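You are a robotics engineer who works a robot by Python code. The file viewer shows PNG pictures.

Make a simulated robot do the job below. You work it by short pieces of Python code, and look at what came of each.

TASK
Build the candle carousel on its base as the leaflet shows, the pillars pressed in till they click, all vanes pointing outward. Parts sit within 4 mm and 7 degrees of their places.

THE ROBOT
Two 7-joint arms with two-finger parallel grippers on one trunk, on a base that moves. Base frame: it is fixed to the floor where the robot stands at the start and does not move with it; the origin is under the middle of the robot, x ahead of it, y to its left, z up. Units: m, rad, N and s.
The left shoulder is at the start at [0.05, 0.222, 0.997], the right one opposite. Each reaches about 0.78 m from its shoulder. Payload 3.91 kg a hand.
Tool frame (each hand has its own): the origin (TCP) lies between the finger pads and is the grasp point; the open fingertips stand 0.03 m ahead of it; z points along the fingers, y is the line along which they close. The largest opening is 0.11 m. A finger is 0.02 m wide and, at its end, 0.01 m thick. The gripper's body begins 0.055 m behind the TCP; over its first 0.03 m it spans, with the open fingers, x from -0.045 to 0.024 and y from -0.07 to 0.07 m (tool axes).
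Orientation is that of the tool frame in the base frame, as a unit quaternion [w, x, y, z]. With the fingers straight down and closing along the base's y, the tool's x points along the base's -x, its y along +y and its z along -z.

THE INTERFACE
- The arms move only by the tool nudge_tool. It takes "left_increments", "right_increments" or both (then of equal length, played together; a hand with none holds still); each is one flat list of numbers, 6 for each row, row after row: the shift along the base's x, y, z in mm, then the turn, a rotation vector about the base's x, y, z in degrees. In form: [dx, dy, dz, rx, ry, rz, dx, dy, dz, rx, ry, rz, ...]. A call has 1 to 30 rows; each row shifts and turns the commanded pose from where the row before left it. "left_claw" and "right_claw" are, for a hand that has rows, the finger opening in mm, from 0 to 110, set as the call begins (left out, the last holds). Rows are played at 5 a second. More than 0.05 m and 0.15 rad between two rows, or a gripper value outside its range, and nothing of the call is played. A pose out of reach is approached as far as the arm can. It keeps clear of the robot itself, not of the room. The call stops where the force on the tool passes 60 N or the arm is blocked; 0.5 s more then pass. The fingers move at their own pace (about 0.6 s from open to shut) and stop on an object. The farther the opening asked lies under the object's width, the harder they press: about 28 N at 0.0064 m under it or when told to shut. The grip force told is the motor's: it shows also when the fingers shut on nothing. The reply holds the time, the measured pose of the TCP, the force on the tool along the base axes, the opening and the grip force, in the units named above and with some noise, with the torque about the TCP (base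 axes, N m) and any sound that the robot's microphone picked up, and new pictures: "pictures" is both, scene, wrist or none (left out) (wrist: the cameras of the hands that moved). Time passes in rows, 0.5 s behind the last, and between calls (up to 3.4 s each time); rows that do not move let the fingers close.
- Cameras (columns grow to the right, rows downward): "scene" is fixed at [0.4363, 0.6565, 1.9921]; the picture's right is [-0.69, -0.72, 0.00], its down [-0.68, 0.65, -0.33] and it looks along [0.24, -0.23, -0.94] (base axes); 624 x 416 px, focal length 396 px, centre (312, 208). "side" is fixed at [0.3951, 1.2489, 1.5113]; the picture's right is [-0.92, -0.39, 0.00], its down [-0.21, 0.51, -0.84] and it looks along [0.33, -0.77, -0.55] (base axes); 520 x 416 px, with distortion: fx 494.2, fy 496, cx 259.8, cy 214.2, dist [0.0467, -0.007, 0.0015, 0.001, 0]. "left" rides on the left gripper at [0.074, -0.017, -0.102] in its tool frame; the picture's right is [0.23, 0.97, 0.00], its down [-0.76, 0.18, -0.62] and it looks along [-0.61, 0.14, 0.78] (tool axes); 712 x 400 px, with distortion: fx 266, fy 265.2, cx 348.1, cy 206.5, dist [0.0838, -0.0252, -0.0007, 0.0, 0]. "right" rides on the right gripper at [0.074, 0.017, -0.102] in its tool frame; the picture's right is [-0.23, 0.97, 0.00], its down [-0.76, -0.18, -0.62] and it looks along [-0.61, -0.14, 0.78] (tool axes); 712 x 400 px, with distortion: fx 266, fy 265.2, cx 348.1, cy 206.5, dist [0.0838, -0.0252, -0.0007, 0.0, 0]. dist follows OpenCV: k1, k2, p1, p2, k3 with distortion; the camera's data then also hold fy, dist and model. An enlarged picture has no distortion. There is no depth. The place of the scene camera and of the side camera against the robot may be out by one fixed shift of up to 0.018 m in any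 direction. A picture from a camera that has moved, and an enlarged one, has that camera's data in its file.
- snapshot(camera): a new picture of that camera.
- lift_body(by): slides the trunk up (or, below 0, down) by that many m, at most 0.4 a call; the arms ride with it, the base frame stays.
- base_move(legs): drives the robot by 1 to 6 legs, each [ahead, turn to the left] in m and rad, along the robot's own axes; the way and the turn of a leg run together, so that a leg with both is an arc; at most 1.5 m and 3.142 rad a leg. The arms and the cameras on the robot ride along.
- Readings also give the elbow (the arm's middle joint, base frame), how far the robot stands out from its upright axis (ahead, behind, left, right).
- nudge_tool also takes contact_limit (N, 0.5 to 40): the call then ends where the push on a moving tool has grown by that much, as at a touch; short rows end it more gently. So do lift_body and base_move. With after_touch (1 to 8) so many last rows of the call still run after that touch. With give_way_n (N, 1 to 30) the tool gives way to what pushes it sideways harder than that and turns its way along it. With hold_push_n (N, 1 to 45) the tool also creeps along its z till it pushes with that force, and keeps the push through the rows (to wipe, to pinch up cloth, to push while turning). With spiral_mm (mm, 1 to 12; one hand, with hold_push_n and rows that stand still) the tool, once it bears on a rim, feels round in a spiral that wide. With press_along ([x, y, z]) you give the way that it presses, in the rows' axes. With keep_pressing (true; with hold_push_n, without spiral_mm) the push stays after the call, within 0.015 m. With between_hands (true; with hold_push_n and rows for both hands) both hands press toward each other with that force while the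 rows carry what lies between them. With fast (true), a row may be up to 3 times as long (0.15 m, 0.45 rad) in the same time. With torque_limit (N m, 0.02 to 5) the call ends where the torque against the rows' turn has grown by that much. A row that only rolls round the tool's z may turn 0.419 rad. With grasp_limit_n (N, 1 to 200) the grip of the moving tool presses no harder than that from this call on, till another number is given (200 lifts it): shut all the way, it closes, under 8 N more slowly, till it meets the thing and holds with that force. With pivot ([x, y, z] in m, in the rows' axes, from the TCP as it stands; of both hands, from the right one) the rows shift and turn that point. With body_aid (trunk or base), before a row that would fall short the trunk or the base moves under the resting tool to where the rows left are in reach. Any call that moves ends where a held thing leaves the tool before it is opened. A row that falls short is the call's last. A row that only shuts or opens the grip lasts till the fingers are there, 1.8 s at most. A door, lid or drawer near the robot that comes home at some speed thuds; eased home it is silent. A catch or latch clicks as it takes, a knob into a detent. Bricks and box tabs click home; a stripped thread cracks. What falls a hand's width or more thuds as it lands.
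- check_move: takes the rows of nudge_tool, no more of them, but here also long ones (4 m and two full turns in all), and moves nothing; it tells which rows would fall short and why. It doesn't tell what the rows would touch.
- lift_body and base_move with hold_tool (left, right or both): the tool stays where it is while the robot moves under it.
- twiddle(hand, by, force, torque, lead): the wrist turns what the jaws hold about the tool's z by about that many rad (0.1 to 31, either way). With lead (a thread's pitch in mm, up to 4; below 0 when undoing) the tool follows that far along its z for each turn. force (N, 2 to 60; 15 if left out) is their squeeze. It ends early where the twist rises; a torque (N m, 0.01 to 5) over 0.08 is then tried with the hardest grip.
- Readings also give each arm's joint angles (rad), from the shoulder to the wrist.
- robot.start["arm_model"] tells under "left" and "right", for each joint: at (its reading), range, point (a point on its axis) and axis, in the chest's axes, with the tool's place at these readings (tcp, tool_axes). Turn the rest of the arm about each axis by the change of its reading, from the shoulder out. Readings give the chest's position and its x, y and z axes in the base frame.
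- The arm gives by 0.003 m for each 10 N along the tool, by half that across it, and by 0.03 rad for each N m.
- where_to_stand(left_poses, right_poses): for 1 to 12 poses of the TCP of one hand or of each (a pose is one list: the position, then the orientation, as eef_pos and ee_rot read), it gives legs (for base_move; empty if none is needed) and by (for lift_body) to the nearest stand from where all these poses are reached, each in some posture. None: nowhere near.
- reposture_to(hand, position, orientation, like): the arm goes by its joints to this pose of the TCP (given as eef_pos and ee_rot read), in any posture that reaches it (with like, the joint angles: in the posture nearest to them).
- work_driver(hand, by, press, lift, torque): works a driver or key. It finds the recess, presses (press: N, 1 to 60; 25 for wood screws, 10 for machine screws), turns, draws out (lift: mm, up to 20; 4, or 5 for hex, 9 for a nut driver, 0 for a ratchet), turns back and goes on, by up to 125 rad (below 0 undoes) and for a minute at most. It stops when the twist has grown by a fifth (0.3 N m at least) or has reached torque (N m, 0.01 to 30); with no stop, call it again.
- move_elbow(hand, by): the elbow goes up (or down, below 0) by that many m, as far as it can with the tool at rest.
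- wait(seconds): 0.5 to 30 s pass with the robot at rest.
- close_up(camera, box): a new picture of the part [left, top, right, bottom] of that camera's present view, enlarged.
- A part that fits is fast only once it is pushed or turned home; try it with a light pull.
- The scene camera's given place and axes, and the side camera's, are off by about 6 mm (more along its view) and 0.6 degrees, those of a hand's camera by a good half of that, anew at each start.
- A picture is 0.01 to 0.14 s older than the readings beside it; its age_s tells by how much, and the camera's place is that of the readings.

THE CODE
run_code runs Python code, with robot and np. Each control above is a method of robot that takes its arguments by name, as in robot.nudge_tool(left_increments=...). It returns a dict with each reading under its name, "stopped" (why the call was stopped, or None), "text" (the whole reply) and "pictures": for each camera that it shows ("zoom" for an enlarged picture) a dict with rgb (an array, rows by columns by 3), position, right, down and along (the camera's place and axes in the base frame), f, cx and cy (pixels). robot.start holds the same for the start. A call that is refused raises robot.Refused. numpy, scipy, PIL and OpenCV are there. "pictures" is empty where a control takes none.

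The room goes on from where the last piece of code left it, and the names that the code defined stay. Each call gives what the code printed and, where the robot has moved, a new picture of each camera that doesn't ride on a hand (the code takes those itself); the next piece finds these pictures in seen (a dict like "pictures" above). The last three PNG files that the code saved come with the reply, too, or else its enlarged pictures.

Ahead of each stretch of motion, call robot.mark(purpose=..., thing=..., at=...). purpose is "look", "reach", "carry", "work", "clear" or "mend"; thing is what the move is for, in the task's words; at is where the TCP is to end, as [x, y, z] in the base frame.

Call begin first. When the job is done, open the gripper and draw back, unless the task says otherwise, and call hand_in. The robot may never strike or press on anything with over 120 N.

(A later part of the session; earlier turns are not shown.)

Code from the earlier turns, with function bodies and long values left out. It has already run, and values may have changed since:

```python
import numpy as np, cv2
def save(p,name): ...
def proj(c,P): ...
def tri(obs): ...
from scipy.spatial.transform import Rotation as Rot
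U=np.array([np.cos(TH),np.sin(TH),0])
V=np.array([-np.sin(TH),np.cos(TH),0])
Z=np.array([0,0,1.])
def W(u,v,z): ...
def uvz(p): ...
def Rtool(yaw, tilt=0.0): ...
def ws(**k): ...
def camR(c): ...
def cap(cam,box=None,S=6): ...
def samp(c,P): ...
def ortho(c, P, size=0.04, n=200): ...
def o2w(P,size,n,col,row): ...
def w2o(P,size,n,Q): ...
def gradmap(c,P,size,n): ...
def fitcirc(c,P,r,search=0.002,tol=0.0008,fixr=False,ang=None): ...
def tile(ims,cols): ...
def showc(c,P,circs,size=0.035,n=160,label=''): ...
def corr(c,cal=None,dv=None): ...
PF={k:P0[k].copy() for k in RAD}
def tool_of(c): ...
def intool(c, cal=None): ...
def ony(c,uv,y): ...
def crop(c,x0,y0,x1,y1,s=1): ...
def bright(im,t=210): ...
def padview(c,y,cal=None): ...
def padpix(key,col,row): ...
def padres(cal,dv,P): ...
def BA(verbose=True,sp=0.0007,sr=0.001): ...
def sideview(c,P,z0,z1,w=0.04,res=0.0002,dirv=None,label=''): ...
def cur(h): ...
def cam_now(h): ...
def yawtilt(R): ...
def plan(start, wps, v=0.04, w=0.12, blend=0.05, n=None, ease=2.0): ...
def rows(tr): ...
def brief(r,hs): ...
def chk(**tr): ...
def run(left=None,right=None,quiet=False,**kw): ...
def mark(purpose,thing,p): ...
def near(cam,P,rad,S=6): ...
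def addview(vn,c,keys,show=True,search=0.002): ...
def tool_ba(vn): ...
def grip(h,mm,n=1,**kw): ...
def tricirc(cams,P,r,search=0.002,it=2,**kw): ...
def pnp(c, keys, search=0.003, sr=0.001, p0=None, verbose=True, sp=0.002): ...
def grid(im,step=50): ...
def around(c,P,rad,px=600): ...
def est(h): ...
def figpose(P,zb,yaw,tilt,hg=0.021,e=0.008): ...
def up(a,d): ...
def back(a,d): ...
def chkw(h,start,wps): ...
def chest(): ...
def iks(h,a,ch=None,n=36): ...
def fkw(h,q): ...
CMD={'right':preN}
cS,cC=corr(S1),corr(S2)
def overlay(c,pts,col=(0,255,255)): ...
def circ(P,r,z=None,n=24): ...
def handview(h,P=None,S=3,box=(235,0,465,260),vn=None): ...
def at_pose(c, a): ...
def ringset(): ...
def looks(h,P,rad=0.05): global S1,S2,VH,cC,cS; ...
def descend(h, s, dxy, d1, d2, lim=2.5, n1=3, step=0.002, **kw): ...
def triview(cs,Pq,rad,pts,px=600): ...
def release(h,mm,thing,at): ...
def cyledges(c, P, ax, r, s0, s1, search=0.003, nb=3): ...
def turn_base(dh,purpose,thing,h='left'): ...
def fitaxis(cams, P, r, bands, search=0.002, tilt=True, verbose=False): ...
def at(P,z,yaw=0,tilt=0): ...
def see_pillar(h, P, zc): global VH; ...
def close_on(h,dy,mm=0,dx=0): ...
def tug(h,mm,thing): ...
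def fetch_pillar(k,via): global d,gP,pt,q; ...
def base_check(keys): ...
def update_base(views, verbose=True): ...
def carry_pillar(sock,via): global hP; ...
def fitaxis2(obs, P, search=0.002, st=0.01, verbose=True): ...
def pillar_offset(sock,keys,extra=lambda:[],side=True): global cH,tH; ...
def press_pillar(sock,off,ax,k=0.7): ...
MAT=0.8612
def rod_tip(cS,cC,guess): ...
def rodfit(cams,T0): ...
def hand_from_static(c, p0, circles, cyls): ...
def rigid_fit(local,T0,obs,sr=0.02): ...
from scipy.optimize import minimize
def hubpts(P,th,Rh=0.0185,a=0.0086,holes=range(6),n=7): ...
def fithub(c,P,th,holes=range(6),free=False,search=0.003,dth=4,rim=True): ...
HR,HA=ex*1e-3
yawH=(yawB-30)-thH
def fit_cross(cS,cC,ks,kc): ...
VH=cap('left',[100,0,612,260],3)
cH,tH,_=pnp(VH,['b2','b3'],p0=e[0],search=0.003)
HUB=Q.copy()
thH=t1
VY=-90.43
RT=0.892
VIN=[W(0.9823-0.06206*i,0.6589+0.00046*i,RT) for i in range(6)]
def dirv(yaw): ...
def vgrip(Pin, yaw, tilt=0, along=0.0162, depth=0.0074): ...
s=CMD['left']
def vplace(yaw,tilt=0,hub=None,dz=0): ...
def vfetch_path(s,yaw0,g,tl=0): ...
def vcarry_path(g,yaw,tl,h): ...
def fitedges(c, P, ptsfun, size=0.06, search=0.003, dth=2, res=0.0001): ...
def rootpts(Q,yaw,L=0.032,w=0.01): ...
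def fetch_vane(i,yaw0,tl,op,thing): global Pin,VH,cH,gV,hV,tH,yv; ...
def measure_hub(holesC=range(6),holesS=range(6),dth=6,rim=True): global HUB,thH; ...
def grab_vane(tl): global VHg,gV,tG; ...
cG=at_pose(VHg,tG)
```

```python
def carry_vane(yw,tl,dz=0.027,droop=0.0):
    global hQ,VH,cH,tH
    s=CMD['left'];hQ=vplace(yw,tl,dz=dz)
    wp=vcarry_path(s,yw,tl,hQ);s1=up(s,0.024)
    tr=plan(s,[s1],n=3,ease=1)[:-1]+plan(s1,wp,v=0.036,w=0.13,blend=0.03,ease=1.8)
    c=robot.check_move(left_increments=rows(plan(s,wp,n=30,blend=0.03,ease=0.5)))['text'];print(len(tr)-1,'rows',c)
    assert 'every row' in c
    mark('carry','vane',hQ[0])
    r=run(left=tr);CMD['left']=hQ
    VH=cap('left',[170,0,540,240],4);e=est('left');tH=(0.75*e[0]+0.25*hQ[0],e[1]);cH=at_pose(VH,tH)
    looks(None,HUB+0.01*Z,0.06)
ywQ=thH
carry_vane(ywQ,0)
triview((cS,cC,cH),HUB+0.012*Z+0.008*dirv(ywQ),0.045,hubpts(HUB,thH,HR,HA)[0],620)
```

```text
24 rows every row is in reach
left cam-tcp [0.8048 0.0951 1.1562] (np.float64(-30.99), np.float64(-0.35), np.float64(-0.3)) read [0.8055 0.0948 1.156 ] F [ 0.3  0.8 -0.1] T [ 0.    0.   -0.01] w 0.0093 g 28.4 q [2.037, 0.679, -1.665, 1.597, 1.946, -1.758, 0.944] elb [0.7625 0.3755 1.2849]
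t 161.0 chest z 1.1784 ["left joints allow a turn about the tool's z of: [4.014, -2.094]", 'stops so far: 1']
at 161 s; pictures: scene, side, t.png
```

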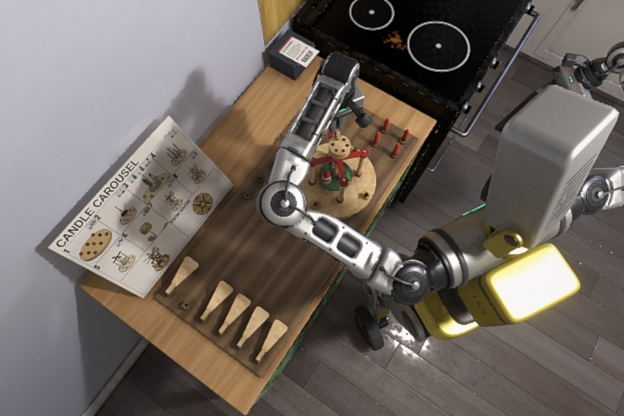

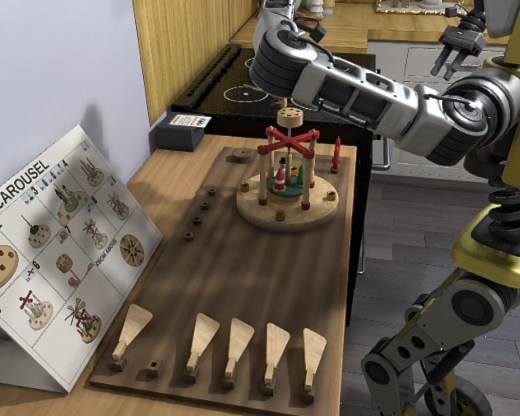

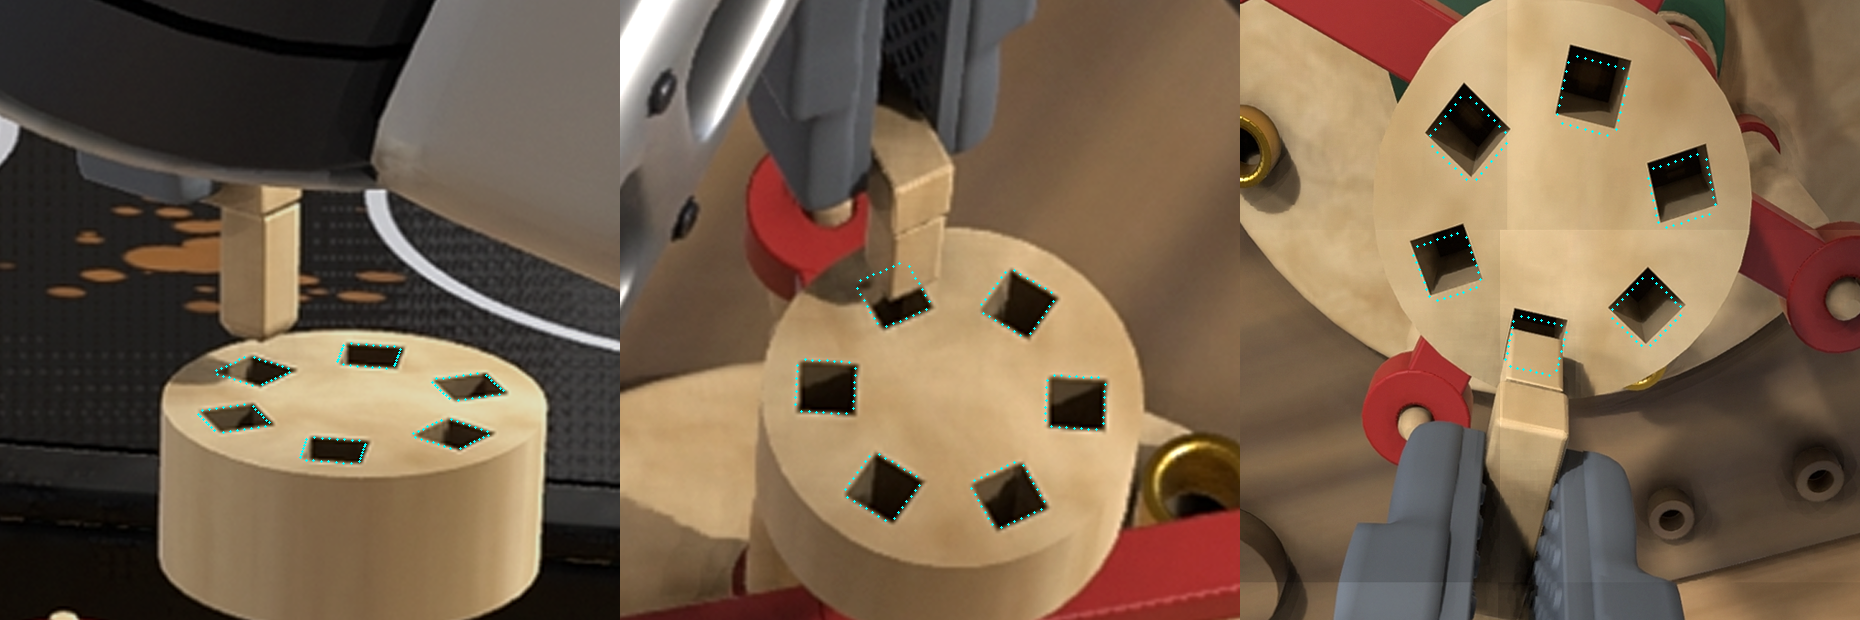

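```python
def gradimg(c,P,rad,px):
    a=around(c,P,rad,px);im=cv2.GaussianBlur(np.sqrt(a['rgb'].astype(np.float32)+4),(0,0),1.2)
    a['g']=(cv2.Sobel(im,cv2.CV_32F,1,0)/8,cv2.Sobel(im,cv2.CV_32F,0,1)/8);a['gb']=tuple(cv2.GaussianBlur(x,(0,0),2.5) for x in a['g']);return a
def escore(a,pts,tans,blur=False,shift=None):
    if shift is not None: pts=pts-shift
    uv=proj(a,pts);t=proj(a,pts+tans*0.0005)-uv;t/=np.linalg.norm(t,axis=1)[:,None]+1e-9;uv=uv.astype(np.float32)
    gx,gy=a['gb'] if blur else a['g']
    x=cv2.remap(gx,uv[None,:,0],uv[None,:,1],cv2.INTER_LINEAR)[0];y=cv2.remap(gy,uv[None,:,0],uv[None,:,1],cv2.INTER_LINEAR)[0]
    return np.sqrt(np.linalg.norm(-t[:,1:2]*x+t[:,0:1]*y,axis=1)+1e-4).mean()
def segs(L,n=8):
    P=[];T=[]
    for a,b in L:
        a,b=np.array(a,float),np.array(b,float);s=np.linspace(0.08,0.92,n)[:,None];P.append(a+(b-a)*s);T.append(np.tile((b-a)/np.linalg.norm(b-a),(n,1)))
    return np.vstack(P),np.vstack(T)
def nm(f,x0,step):
    x0=np.array(x0,float)
    for i in range(2):
        x0=minimize(f,x0,method='Nelder-Mead',options=dict(initial_simplex=np.vstack([x0,x0+np.diag(step)/(1+i)]),xatol=0.005,fatol=1e-7,maxfev=1500)).x
    return x0
def hubmodel(holes,rim=True):
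    pts,nn=hubpts(np.zeros(3),thH,HR,HA,holes)
    if rim is not False:
        t=np.radians(np.arange(0,360,5.) if rim is True else rim);e=np.outer(np.cos(t),U)+np.outer(np.sin(t),V);pts=np.vstack([pts,0.028*e]);nn=np.vstack([nn,e])
    return pts,np.cross(Z,nn)
def cam_by_hub(cH,holes,rim=True):
    a=gradimg(cH,HUB,0.04,700);pts,tn=hubmodel(holes,rim)
    def f(x,b=False):
        R=Rot.from_euler('z',np.radians(x[3])).as_matrix();return -escore(a,HUB+pts@R.T,tn@R.T,b,shift=W(*x[:3])*1e-3)+0.0002*x[2]**2
    best=min(((f([i,j,0,0],True),[i,j,0,0]) for i in np.arange(-3,3.1,.5) for j in np.arange(-3,3.1,.5)),key=lambda z:z[0])[1]
    x=nm(lambda x:f(x,True),best,[.3,.3,.8,.5]);x=nm(f,x,[.1,.1,.3,.3]);print('hand camera shift',np.round(x,2))
    d=dict(cH);d['position']=cH['position']+W(*x[:3])*1e-3;return d,W(*x[:3])*1e-3,x[3]
cH2,sh,dth=cam_by_hub(cH,[1,2,3,4,5])
PE,PL=4.0,20.0
def vframe(P,yaw,pitch=0,roll=0):
    e=dirv(yaw);B=np.array([e,np.cross(Z,e),Z]).T@Rot.from_euler('yx',np.radians([pitch,roll])).as_matrix();return B
def vane_edges(kind,pe,pl):
    z0,z1=-11,-10-pl+2
    if kind=='hand':
        L=[((pe-4,s*4,z0),(pe-4,s*4,z1)) for s in(1,-1)]+[((0,-4.3,0),(0,4.3,0)),((0,-4,-10),(0,4,-10)),((pe-4,-3.5,-10-pl+1.5),(pe-4,3.5,-10-pl+1.5))]+[((0.3,s*5,-1),(0.3,s*5,-9)) for s in(1,-1)]+[((1,s*5,-0.2),(6,s*5,-0.2)) for s in(1,-1)]
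    else:
        L=[((pe+a*3.85,b*3.85,z0),(pe+a*3.85,b*3.85,z1)) for a,b in kind]
    return segs(L)
Pv=hQ[0]+hQ[1]@(gV[1].T@(Pin-gV[0]))+(tH[0]+sh-hQ[0])
print('nominal root corner',uvz(Pv))
def vpts(kind,P,yaw,pitch,roll,pe,pl):
    p,t=vane_edges(kind,pe,pl);B=vframe(P,yaw,pitch,roll);return P+p@B.T*1e-3,t@B.T
o=[]
for c,kind in((cS,[(1,1),(-1,-1),(-1,1)]),(cC,[(1,1),(-1,-1),(-1,1)]),(cH2,'hand')):
    a_=around(c,Pv-0.018*Z,0.022,600);a_['rgb']=bright(a_['rgb']);o.append(grid(overlay(a_,vpts(kind,Pv,ywQ,1.0,0,PE,PL)[0],(255,0,0))))
    o[-1]=(o[-1],a_)
Q6=[x[1] for x in o];save(tile([x[0] for x in o],3),'t.png')
```

```text
hand camera shift [ 1.1  -0.31 -0.37 -0.09]
nominal root corner [0.7919 0.1034 1.1339]
at 161 s; pictures: t.png
```

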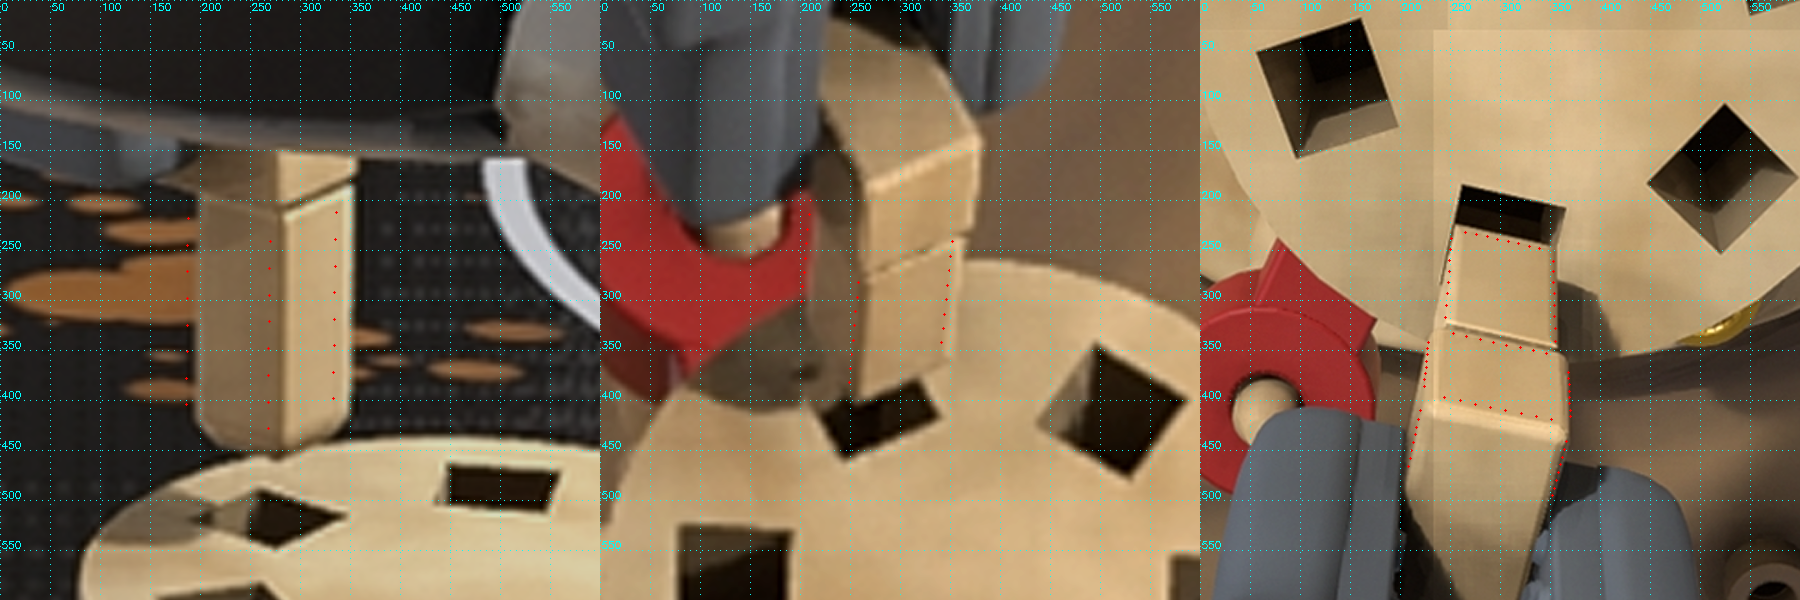

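```python
hole=HUB+HR*dirv(ywQ);Bh=vframe(hole,ywQ);C={}
for n,ob in {'top+':[(0,(283,213)),(1,(262,279)),(2,(357,347))],'top-':[(0,(352,186)),(1,(361,236)),(2,(246,323))],'low+':[(0,(280,440)),(1,(257,395)),(2,(351,244))],'low-':[(0,(350,412)),(1,(347,358)),(2,(255,225))],'root+':[(1,(264,190)),(2,(364,433))],'root-':[(1,(379,142)),(2,(222,405))]}.items():
    p,e_=tri([(Q6[i],uv) for i,uv in ob]);C[n]=p;print(n,np.round(Bh.T@(p-hole)*1000,2),np.round(np.array(e_)*1000,2))
as_=[gradimg(c,Pv-0.018*Z,0.022,500) for c in(cS,cC,cH2)]
def f(x,b=False):
    P=Pv+Bh@np.array([x[0],x[1],0])*1e-3;s=0
    for a,kind in zip(as_,([(1,1),(-1,-1),(-1,1)],[(-1,-1),(-1,1)],[(-1,-1),(-1,1)])):
        s+=escore(a,*vpts(kind,P,ywQ+x[2],x[3],x[4],PE,PL),b)
    return -s
x=nm(lambda x:f(x,True),[-1,0,0,1,0],[.3,.3,.5,.5,.5]);x=nm(f,x,[.1,.1,.3,.3,.3]);print(np.round(x,2))
P=Pv+Bh@np.array([x[0],x[1],0])*1e-3;B=vframe(P,ywQ+x[2],x[3],x[4])
print('peg tip vs hole',Bh.T@(P+B@np.array([PE,0,-30])*1e-3-hole)*1000,'peg top',Bh.T@(P+B@np.array([PE,0,-10])*1e-3-hole)*1000)
```

```text
top+ [-3.7   3.36 25.43] [0.24 0.21 0.24]
top- [-3.67 -4.68 25.25] [0.29 0.1  0.26]
low+ [-3.95  2.94  8.  ] [0.03 0.12 0.11]
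low- [-4.1  -4.6   8.02] [0.32 0.15 0.18]
root+ [-2.87  3.78 37.12] [0.15 0.15]
root- [-2.58 -5.67 36.49] [0.25 0.25]
[-1.4  -0.08  0.34  1.68  0.1 ]
peg tip vs hole [-0.9148 -0.6658  5.2465] peg top [-0.3284 -0.6984 25.2378]
at 161 s; pictures: none, as the robot has not moved
```

```python
def insert_vane(de,dt,pitch,dyaw,gap,lim=3):
    # de,dt: tip offset (mm); pitch: droop to undo (deg); gap: tip over the hub (mm)
    s=(tH[0]+sh,CMD['left'][1]);e=Bh[:,0];t=Bh[:,1]
    piv=hole+Bh@np.array([de,dt,gap])*1e-3
    dR=Rot.from_rotvec(-np.radians(pitch)*t-np.radians(dyaw)*Z).as_matrix()
    p1=piv+dR@(s[0]-piv)-(de*e+dt*t)*1e-3;R1=dR@s[1]
    a=(p1-0.0005*Z,R1);tr=[s,a,up(a,-0.002)]+plan(up(a,-0.002),[up(a,-(gap+24)*1e-3)],n=11,ease=.5)[1:]
    mark('work','vane (peg into the hub)',p1-(gap+20)*1e-3*Z)
    r=run(left=tr,contact_limit=lim)
    z=est('left')[0][2];CMD['left']=(np.array([*p1[:2],z]),R1);print('went',round((s[0][2]-z)*1000,1),'of',round(gap+20,1))
    global VH,cH
    VH=cap('left',[170,0,540,240],4);e_=est('left');cH=at_pose(VH,(0.6*e_[0]+0.4*CMD['left'][0],e_[1]));looks(None,HUB+0.01*Z,0.06)
    triview((cS,cC,cH),HUB+0.008*dirv(ywQ),0.04,None,500);return r
r=insert_vane(-0.45,-0.7,1.0,0.3,5.3)
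```

```text
left cam-tcp [0.8039 0.0964 1.1319] (np.float64(-30.9), np.float64(0.77), np.float64(-0.32)) read [0.8041 0.096  1.1313] F [-0.4  0.3  0.9] T [ 0.    0.   -0.05] w 0.0093 g 28.1 q [1.995, 0.709, -1.674, 1.667, 1.897, -1.7, 0.97] elb [0.7652 0.3812 1.271 ]
t 164.2 chest z 1.1784 ["left joints allow a turn about the tool's z of: [4.014, -2.094]", 'stops so far: 1', "stopped in row 13 (left hand): the force on the tool changed by as much as was asked; the commanded pose now lies on the row's line, as far along as the tool got"]
went 24.8 of 25.3
at 164 s; pictures: scene, side, t.png
```

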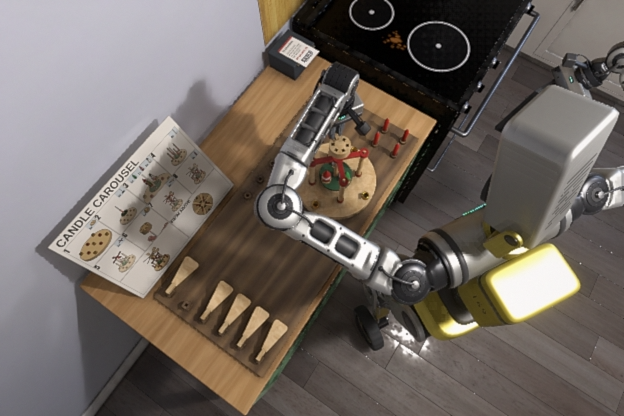

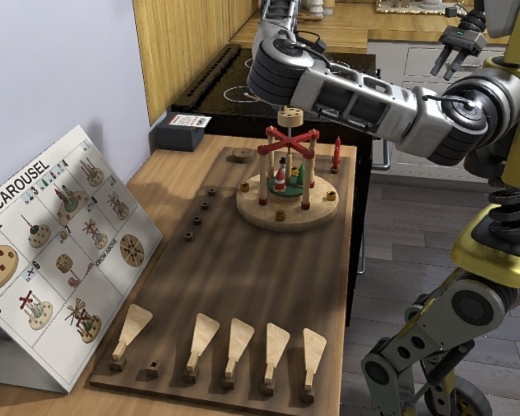

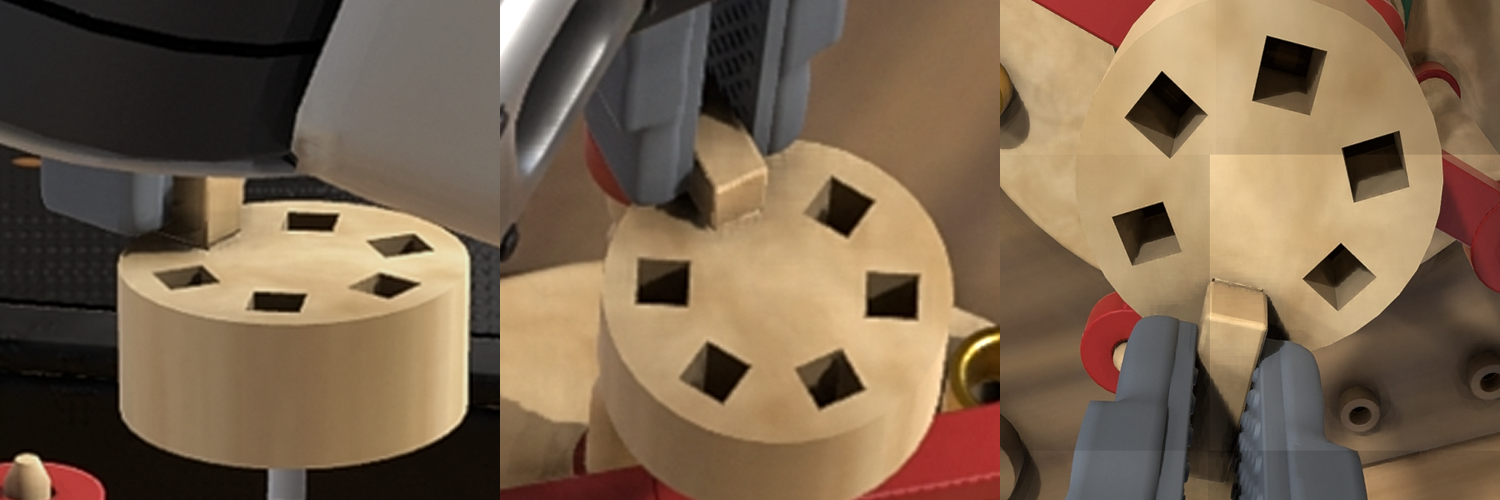

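```python
fetch_vane(0,ywQ,-12,18,'vane')
```

```text
22 rows every row is in reach
opened 0.0182 None
left cam-tcp [0.9808 0.6384 0.9331] (np.float64(-90.43), np.float64(-12.2), np.float64(-0.21)) read [0.9804 0.6376 0.9329] F [-0.1  0.2  0.2] T [-0.03  0.01  0.05] w 0.0182 g 0.1 q [1.623, 1.365, -1.969, 0.735, 1.623, -1.332, -1.648] elb [0.7032 0.5445 1.1762]
t 169.6 chest z 1.1803 ["left joints allow a turn about the tool's z of: [1.222, -4.538]", 'stops so far: 1']
root seen off by [-0.53  2.04  0.  ] -0.06
at 170 s; pictures: scene, side, t.png
```

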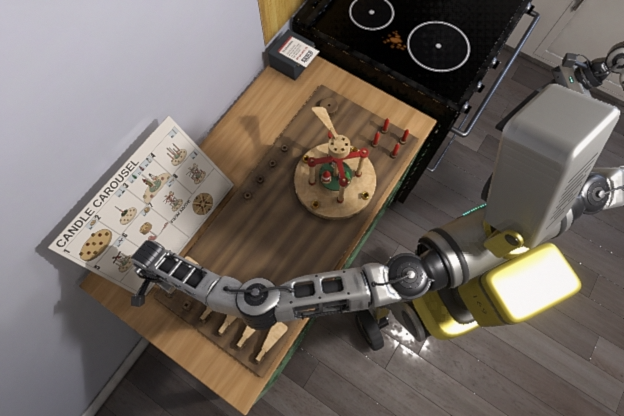

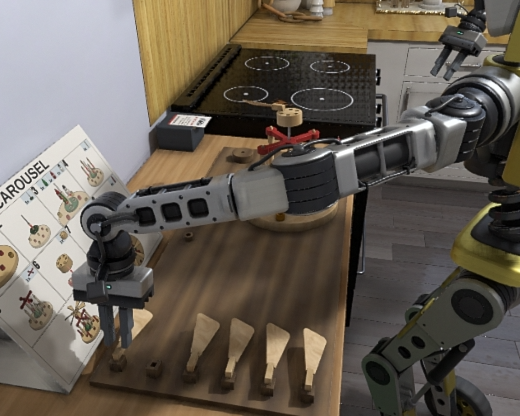

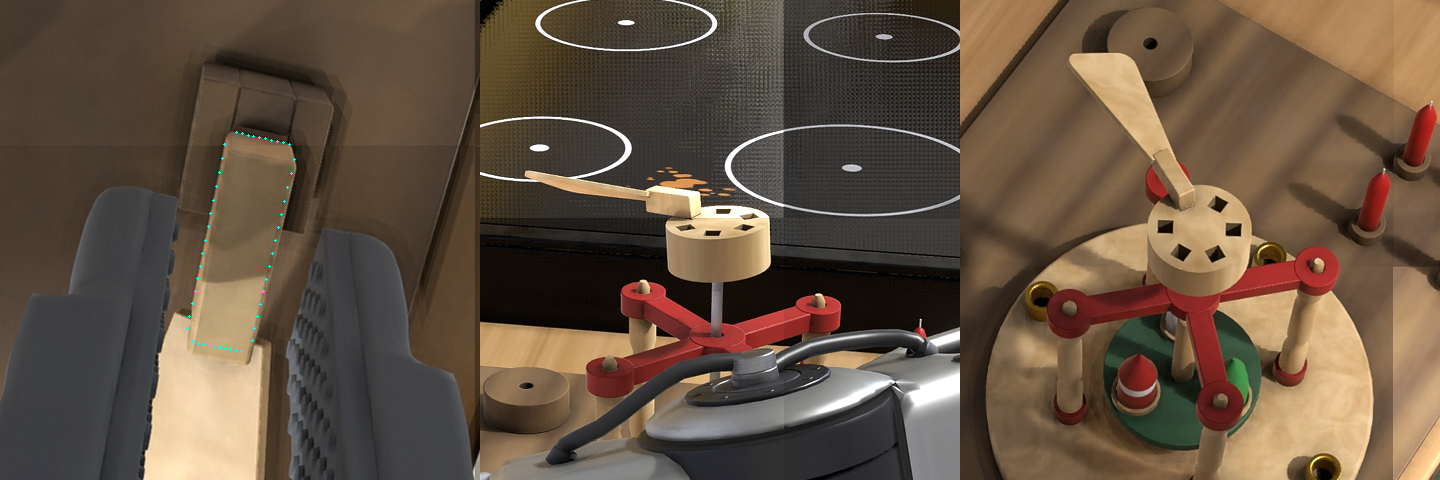

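```python
HUB0=HUB.copy();HROT=np.eye(3)
def hub_edges(c,holes):
    pts,tn=hubmodel(holes,False);d=c['position']-HUB;az=np.degrees(np.arctan2(d@V,d@U))
    occ=[thH+60*k for k in range(6) if k not in holes]
    t=np.array([a for a in np.arange(0,360,5.) if all(abs((a-o+180)%360-180)>22 for o in occ)]);e=np.array([dirv(a) for a in t])
    P=[pts,0.028*e];T=[tn,np.cross(Z,e)]
    if np.hypot(*d[:2])>0.1:
        t=np.array([a for a in az+np.arange(-75,76,6.) if c['cam']=='side' or all(abs((a-o+180)%360-180)>30 for o in occ)])
        if len(t): e=np.array([dirv(a) for a in t]);P.append(0.028*e-0.0242*Z);T.append(np.cross(Z,e))
        for sg in(1,-1):
            e=dirv(az+sg*88.5);P.append(0.028*e-np.linspace(0.002,0.022,10)[:,None]*Z);T.append(np.tile(Z,(10,1)))
    return np.vstack(P),np.vstack(T)
def fit_hub6(views,dth=6):
    global HUB,thH,HROT
    As=[(gradimg(c,HUB-0.01*Z,0.045,500),hub_edges(c,h)) for c,h in views]
    def Rm(x): return Rot.from_rotvec(np.radians(x[4])*U+np.radians(x[5])*V).as_matrix()@Rot.from_euler('z',np.radians(x[3])).as_matrix()
    def f(x,b=False):
        R=Rm(x);P=HUB+W(*x[:3])*1e-3;return -sum(escore(a,P+p@R.T,t@R.T,b) for a,(p,t) in As)+0.01*(P[2]-HUB0[2])**2*1e6
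    best=min(((f([i,j,0,t,0,0],True),[i,j,0,t,0,0]) for i in np.arange(-1.5,1.6,.75) for j in np.arange(-1.5,1.6,.75) for t in np.arange(-dth,dth+.1,1.5)),key=lambda z:z[0])[1]
    x=nm(lambda x:f(x,True),best,[.3,.3,.3,.7,1.5,1.5]);x=nm(f,x,[.1,.1,.1,.3,.5,.5])
    R=Rm(x);P=HUB+W(*x[:3])*1e-3;ims=[overlay(a,P+p@R.T,(255,0,0)) for a,(p,t) in As]
    HUB=P;thH+=x[3];HROT=Rot.from_rotvec(np.radians(x[4])*U+np.radians(x[5])*V).as_matrix()
    print('hub',np.round(uvz(HUB-HUB0)*1000,2),'yaw',round(thH,2),'axis lean (u,v) deg',np.round(np.degrees(uvz(HROT[:,2])[:2]),2));return ims
FREE=[1,2,3,4,5]
ims=fit_hub6([(cS,FREE),(cC,FREE)]);save(tile(ims,2),'t2.png')
Pin=Pin-0.0019*V
r=grab_vane(-12)
assert 0.008<r['left_grip_width']<0.011
def vplace(yaw,tilt=0,hub=None,dz=0):
    return vgrip(HUB+(HR-0.0038)*dirv(yaw)+(0.011+dz)*Z,yaw,tilt,along=0.0162 if tilt==0 else 0.0145)
ywQ=thH-180;kQ=3
carry_vane(ywQ,-12)
triview((cS,cC,cH),HUB+0.012*Z+0.008*dirv(ywQ),0.045,hubpts(HUB,thH,HR,HA)[0],560)
```

```text
hub [ 2.13 -1.07 -0.03] yaw -31.0 axis lean (u,v) deg [ 4.62 -3.16]
left cam-tcp [0.9811 0.639  0.9142] (np.float64(-90.59), np.float64(-12.27), np.float64(-0.04)) read [0.9816 0.6387 0.9148] F [ 3.2 -0.8  0.8] T [ 0.03 -0.07 -0.04] w 0.0088 g 28.0 q [1.552, 1.347, -1.97, 0.71, 1.67, -1.278, -1.653] elb [0.7068 0.5422 1.1728]
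t 171.7 chest z 1.1803 ["left joints allow a turn about the tool's z of: [1.222, -4.538]", 'stops so far: 1']
25 rows every row is in reach
left cam-tcp [0.7502 0.1298 1.1588] (np.float64(149.12), np.float64(-12.29), np.float64(-0.22)) read [0.7501 0.1305 1.1571] F [ 0.2  0.7 -0.8] T [ 0.02 -0.01 -0.02] w 0.0088 g 27.9 q [2.138, 0.864, -1.641, 2.04, 1.864, -1.649, -1.957] elb [0.7473 0.4294 1.2899]
t 177.2 chest z 1.1795 ["left joints allow a turn about the tool's z of: [1.047, -5.236]", 'stops so far: 1']
at 177 s; pictures: scene, side, t2.png, t.png
```

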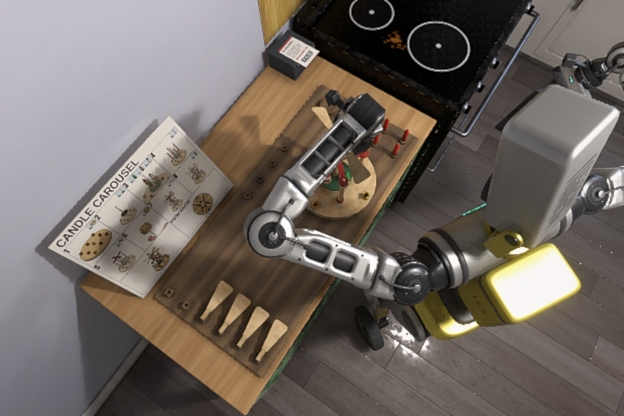

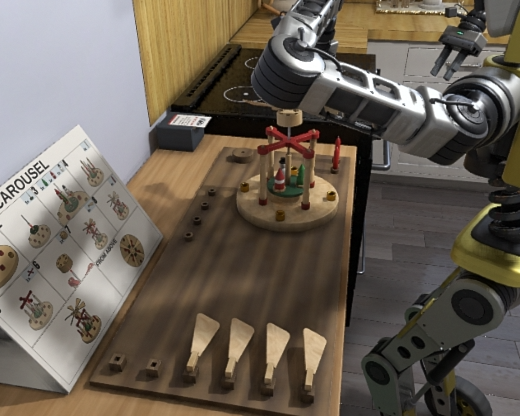

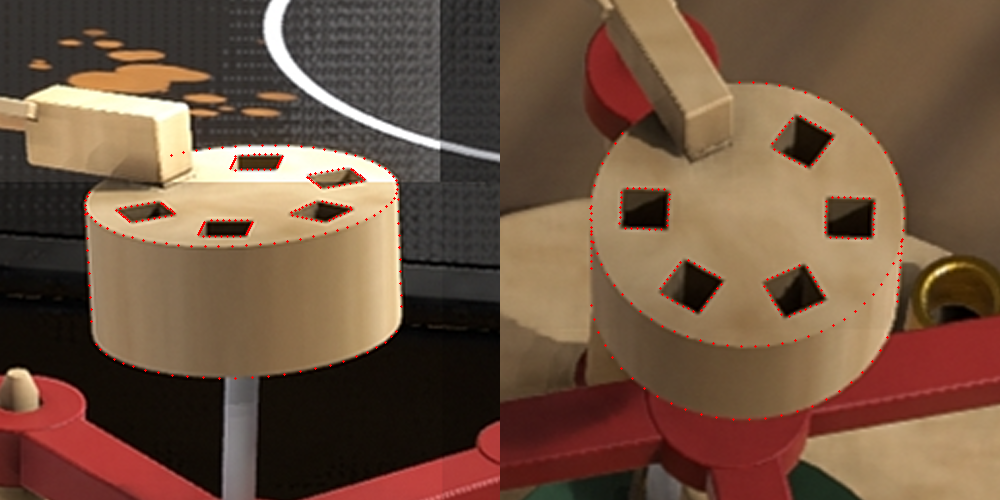

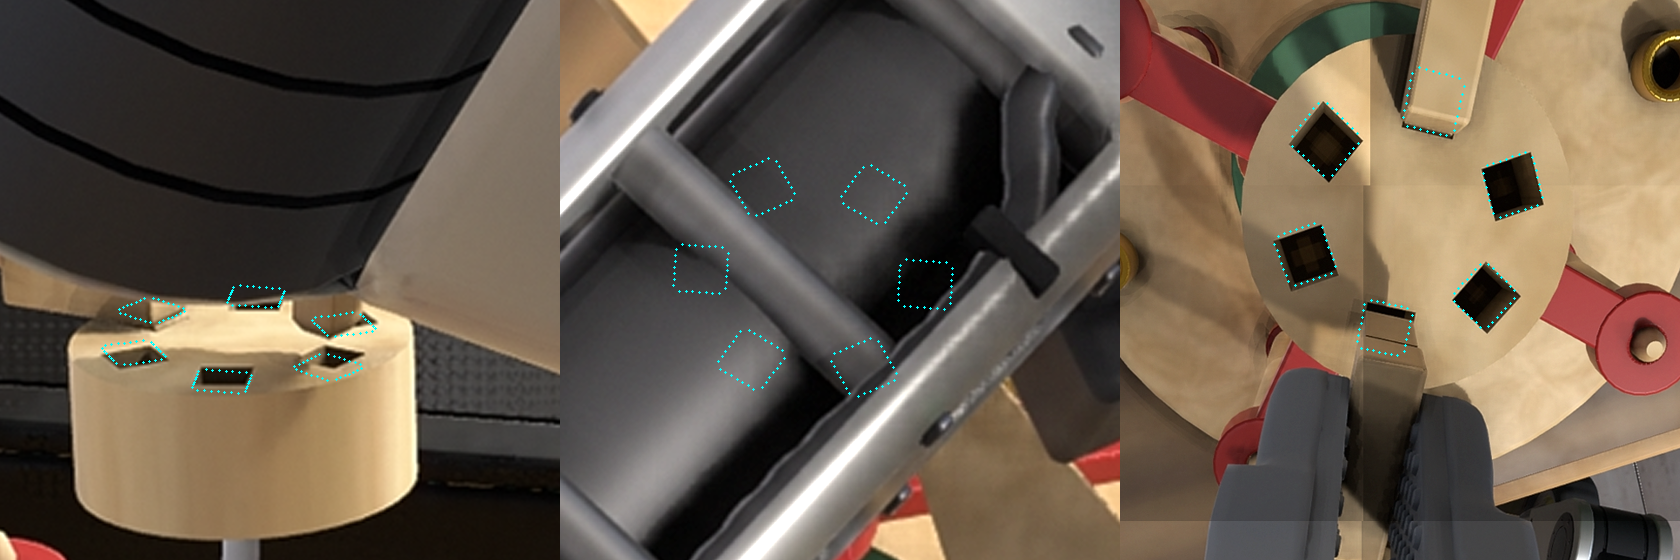

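```python
def peg_offset(free,tl,ywQ,k):
    global cH2,sh,hole,Bh
    a=gradimg(cH,HUB,0.04,700);pts,tn=hubmodel(free,False)
    occ=[thH+60*j for j in range(6) if j not in free]
    t=np.array([x for x in np.arange(0,360,4.) if all(abs((x-o+180)%360-180)>22 for o in occ) and abs((x-ywQ+180)%360-180)>50]);e=np.array([dirv(x) for x in t])
    if len(t): pts=np.vstack([pts,0.028*e]);tn=np.vstack([tn,np.cross(Z,e)])
    own=hubpts(np.zeros(3),thH,HR,HA,[k]);m=(own[0]@dirv(ywQ))<HR-0.003;pts=np.vstack([pts,own[0][m]]);tn=np.vstack([tn,np.cross(Z,own[1][m])])
    def f(x,b=False):
        R=HROT@Rot.from_euler('z',np.radians(x[3])).as_matrix();return -escore(a,HUB+pts@R.T,tn@R.T,b,shift=W(*x[:3])*1e-3)+0.002*x[2]**2+0.001*x[3]**2
    best=min(((f([i,j,0,0],True),[i,j,0,0]) for i in np.arange(-3,3.1,.5) for j in np.arange(-3,3.1,.5)),key=lambda z:z[0])[1]
    x=nm(lambda x:f(x,True),best,[.3,.3,.8,.5]);x=nm(f,x,[.1,.1,.3,.3]);print('hand camera shift',np.round(x,2))
    sh=W(*x[:3])*1e-3;cH2=dict(cH);cH2['position']=cH['position']+sh;Rh=HROT@Rot.from_euler('z',np.radians(x[3])).as_matrix()
    hole=HUB+Rh@(HR*dirv(ywQ));Bh=vframe(hole,ywQ+x[3]);hubp=HUB+pts@Rh.T
    inh=tG[1].T@(np.array([*Pin[:2],RT])-tG[0]);Pn=tH[0]+sh+tH[1]@inh
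    yw_=yawtilt(tH[1])[0];dtl=yawtilt(tH[1])[1]-yawtilt(tG[1])[1];pitch=1.3-dtl;roll=0
    L=[((0,s*3.95,-11),(0,s*3.95,-26.5)) for s in(1,-1)]+[((0,-3.6,-10),(0,3.6,-10)),((0,-3.6,-27.3),(0,3.6,-27.3)),((0,-3.5,-27.3),(0,3.5,-27.3))]
    p,t=segs(L);a2=gradimg(cH2,Pn-0.018*Z,0.016,500)
    def g(x,b=False):
        B=vframe(Pn,yw_,pitch,x[2]);P=Pn+Bh@np.array([x[0],x[1],x[3]])*1e-3;return -escore(a2,P+p@B.T*1e-3,t@B.T,b)+0.003*x[2]**2+0.02*x[3]**2
    best=min(((g([i,j,0,0],True),[i,j,0,0]) for i in np.arange(-2.4,2.1,.3) for j in np.arange(-1.5,1.6,.3)),key=lambda z:z[0])[1]
    y=nm(g,best,[.1,.1,.3,.3]);B=vframe(Pn,yw_,pitch,y[2]);P=Pn+Bh@np.array([y[0],y[1],y[3]])*1e-3
    tip=Bh.T@(P+B@np.array([PE,0,-30])*1e-3-hole)*1000;dyaw=(yw_-ywQ-x[3]+180)%360-180
    print('fit',np.round(y,2),'tip vs hole (out, side, up)',np.round(tip,2),'droop',round(pitch,2),'yaw off',round(dyaw,2))
    b_=around(cH2,HUB+0.005*Z,0.04,500);b_['rgb']=bright(b_['rgb']);a2['rgb']=bright(a2['rgb'])
    s_=around(cS,hole+0.008*Z,0.022,500);s_['rgb']=bright(s_['rgb']);pp=segs([((PE+a_*4,b__*4,-11),(PE+a_*4,b__*4,-28)) for a_ in(1,-1) for b__ in(1,-1)])[0]
    save(tile([overlay(b_,hubp,(255,0,0)),overlay(a2,P+p@B.T*1e-3,(255,0,0)),overlay(s_,P+pp@B.T*1e-3,(255,0,0))],3),'t.png')
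    return tip,pitch,dyaw
tip,pitch,dyaw=peg_offset([1,2,4,5],-12,ywQ,3)
```

```text
hand camera shift [ 0.38  0.07 -0.14  0.31]
fit [-0.82 -0.24  0.33  0.25] tip vs hole (out, side, up) [-0.51 -0.78  5.47] droop 1.32 yaw off -0.2
at 177 s; pictures: t.png
```

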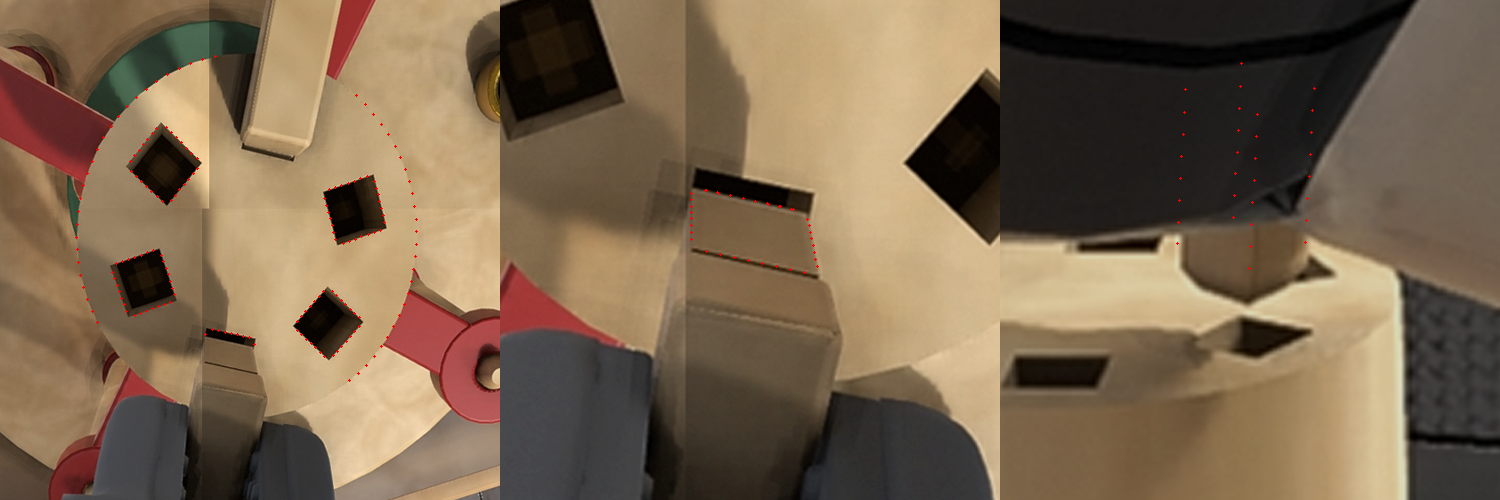

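```python
def insert_vane(tip,pitch,dyaw,lim=3,kp=0.75):
    global VH,cH
    s=(tH[0]+sh,CMD['left'][1]);e=Bh[:,0];t=Bh[:,1]
    piv=hole+Bh@tip*1e-3;lev=HUB0+HR*e;dl=(lev-hole)*[1,1,0]
    dR=Rot.from_rotvec(-np.radians(pitch*kp)*t-np.radians(dyaw)*Z).as_matrix()
    p1=piv+dR@(s[0]-piv)-(tip[0]*e+tip[1]*t)*1e-3;R1=dR@s[1]
    tot=piv[2]-(HUB0[2]-0.020);tr=[s];gap=tip[2]*1e-3
    ds=[0.0005,0.002]+list(np.linspace(0.002,tot+0.004,12)[1:])
    for d_ in ds: tr.append((p1-d_*Z+dl*(0.3+0.6*np.clip((d_-gap-0.002)/0.008,0,1)),R1))
    mark('work','vane (peg into the hub)',p1+0.9*dl-tot*Z)
    r=run(left=tr,contact_limit=lim)
    z=est('left')[0][2];CMD['left']=(np.array([*tr[-1][0][:2],z]),R1);print('went',round((s[0][2]-z)*1000,1),'of',round(tot*1000,1))
    VH=cap('left',[170,0,540,240],4);e_=est('left');cH=at_pose(VH,(0.6*e_[0]+0.4*CMD['left'][0],e_[1]));looks(None,HUB+0.01*Z,0.06)
    triview((cS,cH),HUB+0.008*dirv(ywQ),0.04,None,500);return r
r=insert_vane(tip,pitch,dyaw)
```

```text
left cam-tcp [0.7487 0.1291 1.1326] (np.float64(148.99), np.float64(-11.1), np.float64(-0.24)) read [0.7491 0.1296 1.1326] F [1.  0.7 0.3] T [-0.01 -0.04 -0.01] w 0.0088 g 28.4 q [2.084, 0.873, -1.658, 2.075, 1.826, -1.616, -1.937] elb [0.7534 0.4318 1.2789]
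t 180.3 chest z 1.1794 ["left joints allow a turn about the tool's z of: [1.047, -5.236]", 'stops so far: 1', "stopped in row 13 (left hand): the force on the tool changed by as much as was asked; the commanded pose now lies on the row's line, as far along as the tool got"]
went 25.4 of 27.2
at 180 s; pictures: scene, side, t.png
```

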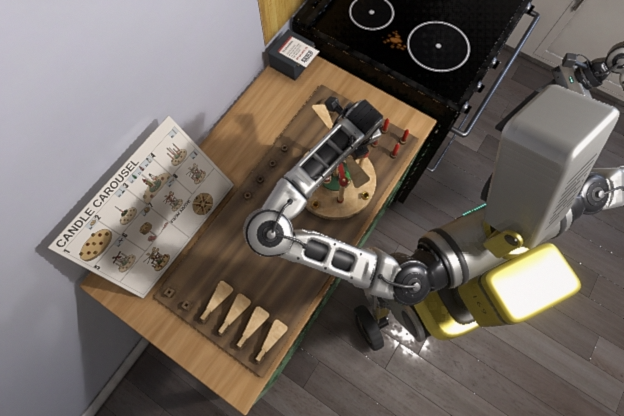

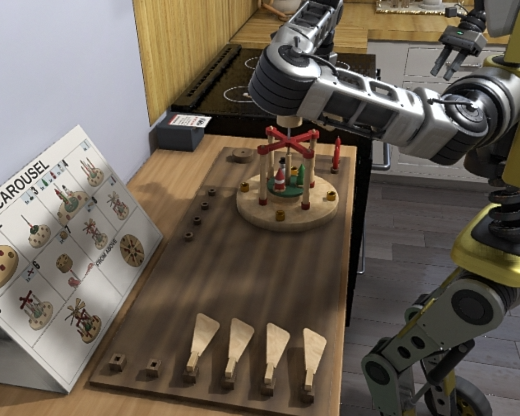

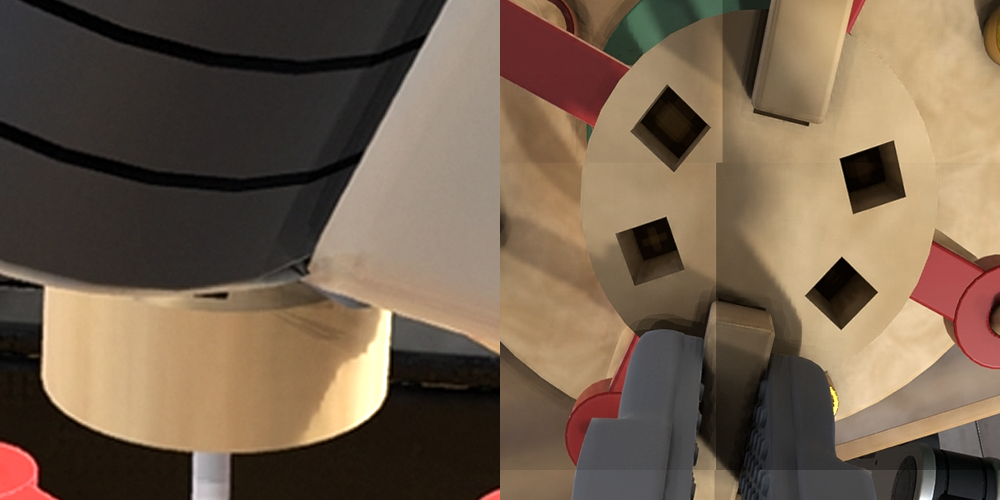

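```python
from scipy.spatial import cKDTree
def boxpts(x,y,z,st=0.004):
    g=[np.linspace(a,b,max(2,int(np.ceil((b-a)/st))+1)) for a,b in(x,y,z)];G=np.stack(np.meshgrid(*g,indexing='ij'),-1)
    m=np.zeros(G.shape[:3],bool);m[[0,-1]]=m[:,[0,-1]]=m[:,:,[0,-1]]=True;return G[m]
def cylpts(P,r,z0,z1,st=0.004,cap=True):
    n=max(6,int(2*np.pi*r/st));o=[circ(P,r,z,n) for z in np.linspace(z0,z1,max(2,int((z1-z0)/st)+1))]
    if cap:
        for rr in np.arange(st,r,st): o+=[circ(P,rr,z,max(6,int(2*np.pi*rr/st))) for z in(z0,z1)]
    return np.vstack(o)
def vanecloud(peg=True):
    o=[boxpts((0,.032),(-.005,.005),(-.01,0),.003)]
    if peg:o.append(boxpts((0,.008),(-.004,.004),(-.03,-.01),.003))
    for e in np.arange(.028,.1125,.003):
        w=0.008+(e-.028)*0.19
        s=np.linspace(-w,w,int(2*w/.003)+2);o.append(np.stack([np.full_like(s,e),s*.866,-.0045+s*.5-0.02*e],-1))
    return np.vstack(o)
VC=vanecloud();VCn=vanecloud(False)
def grippts(h,op):
    s=1 if h=='right' else -1;o=[boxpts((-.026,.026),(-.07,.07),(-.11,-.055),.006),boxpts((-.046,-.026),(-.032,.032),(-.112,-.068),.006),cylpts(np.zeros(3),.043,-.15,-.11,.006),
       boxpts((.062,.103),(s*.019-.02,s*.019+.02),(-.135,-.092),.006),boxpts((.04,.085),(s*.012-.012,s*.012+.012),(-.155,-.12),.006)]
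    for g in(1,-1):
        o+=[boxpts((-.01,.01),sorted((g*op/2,g*(op/2+.0105))),(.005,.03),.003),boxpts((-.012,.012),sorted((g*op/2,g*(op/2+.017))),(-.04,.005),.004),boxpts((-.015,.015),sorted((g*op/2,g*(op/2+.022))),(-.055,-.04),.005)]
    d=np.random.RandomState(0).randn(500,3);o.append(d/np.linalg.norm(d,axis=1)[:,None]*0.058+[0,0,-.19])
    return np.vstack(o)
PLACED=[thH,thH-180]
def statics(candles=(),stock=()):
    o=[cylpts(PF['ctr'],.125,MAT,.8855,.006),cylpts(HUB0,.028,1.074,1.099),cylpts(PF['ctr'],.05,.907,.921),cylpts(PF['ctr'],.045,.921,.973),cylpts(PF['ctr'],.004,.97,1.08)]
    for k in'1234':
        o+=[cylpts(PF['r'+k],.0085,.885,1.04),cylpts(PF['r'+k],.013,1.021,1.034),cylpts(PF['g'+k],.0106,.885,.9015)]
        o+=[cylpts(PF['ctr']+(PF['r'+k]-PF['ctr'])*t,.007,1.021,1.034) for t in np.linspace(0,1,12)]
    for y in PLACED: o.append(HUB0+.0143*dirv(y)+.0105*Z+VCn@vframe(None,y).T)
    for P in candles: o.append(cylpts(P,.007,.885,.968))
    for P in stock: o.append(cylpts(P,.007,MAT,.943));o.append(cylpts(P,.012,MAT,.873))
    return np.vstack(o)
def clearance(tr,pts,S,skip_end=0,skip_start=0):
    T=cKDTree(S);out=[]
    for i in range(skip_start,len(tr)-1-skip_end):
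        for f in(0,0.5):
            p=tr[i][0]*(1-f)+tr[i+1][0]*f;R=Rot.from_rotvec(Rot.from_matrix(tr[i+1][1]@tr[i][1].T).as_rotvec()*f).as_matrix()@tr[i][1]
            out.append(T.query(p+pts@R.T,distance_upper_bound=0.08)[0].min())
    out=np.minimum(out,0.08);return np.round(np.array(out)[::2]*1000).astype(int),round(float(np.min(out))*1000,1)
def vcarry_path(g,yaw,tl,h):
    dy=yaw-VY;m1=0.58*g[0]+0.42*h[0];m1[2]=1.075;m2=0.33*g[0]+0.67*h[0];m2[2]=1.195
    return [up(g,0.06),(m1,Rtool(VY+dy*0.5,tl)),(m2,Rtool(VY+dy*0.85,tl)),(np.array([*h[0][:2],1.195]),h[1]),h]
def carry_vane(yw,tl,dz=0.027,go=True):
    global hQ,VH,cH,tH
    s=CMD['left'];hQ=vplace(yw,tl,dz=dz)
    wp=vcarry_path(s,yw,tl,hQ);s1=up(s,0.024)
    tr=plan(s,[s1],n=3,ease=1)[:-1]+plan(s1,wp,v=0.038,w=0.13,blend=0.03,ease=1.8)
    held=(np.array([*Pin[:2],RT])+VC@vframe(None,VY).T-s[0])@s[1]
    cl=clearance(tr,np.vstack([held,grippts('left',0.01)]),statics(),skip_end=2);print('clearance',*cl)
    c=robot.check_move(left_increments=rows(plan(s,wp,n=30,blend=0.03,ease=0.5)))['text'];print(len(tr)-1,'rows',c)
    assert 'every row' in c and cl[1]>10
    if not go: return
    mark('carry','vane',hQ[0])
    r=run(left=tr);CMD['left']=hQ
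    VH=cap('left',[170,0,540,240],4);e=est('left');tH=(0.75*e[0]+0.25*hQ[0],e[1]);cH=at_pose(VH,tH)
    looks(None,HUB+0.01*Z,0.06)
def rootpts(Q,yaw,L=0.032,w=0.01):
    e=dirv(yaw);t=np.cross(Z,e);o=[];nn=[]
    for s in np.linspace(0.002,L-0.002,15): o+=[Q+s*e+t*w/2,Q+s*e-t*w/2];nn+=[t,t]
    for s in np.linspace(-0.0038,0.0038,10): o+=[Q+s*t,Q+L*e+s*t];nn+=[e,e]
    return np.array(o),np.array(nn)
fetch_vane(2,ywQ,0,17,'vane')
FREE=[1,2,4,5];ims=fit_hub6([(cS,FREE),(cC,FREE)]);save(tile(ims,2),'t2.png')
```

```text
23 rows every row is in reach
opened 0.0173 None
left cam-tcp [0.8571 0.6425 0.9337] (np.float64(-90.25), np.float64(-0.11), np.float64(-0.31)) read [0.857  0.643  0.9348] F [-0.7 -0.   0.2] T [0.   0.01 0.02] w 0.0173 g 0.0 q [2.091, 1.943, -2.021, 1.356, 1.384, -1.576, -1.576] elb [0.5682 0.6195 1.1277]
t 186.0 chest z 1.1804 ["left joints allow a turn about the tool's z of: [1.396, -4.712]", 'stops so far: 1']
root seen off by [-0.01  0.56  0.  ] 0.03
hub [-0.64  0.59  0.07] yaw -30.91 axis lean (u,v) deg [-0.21  0.09]
at 186 s; pictures: scene, side, t.png, t2.png
```

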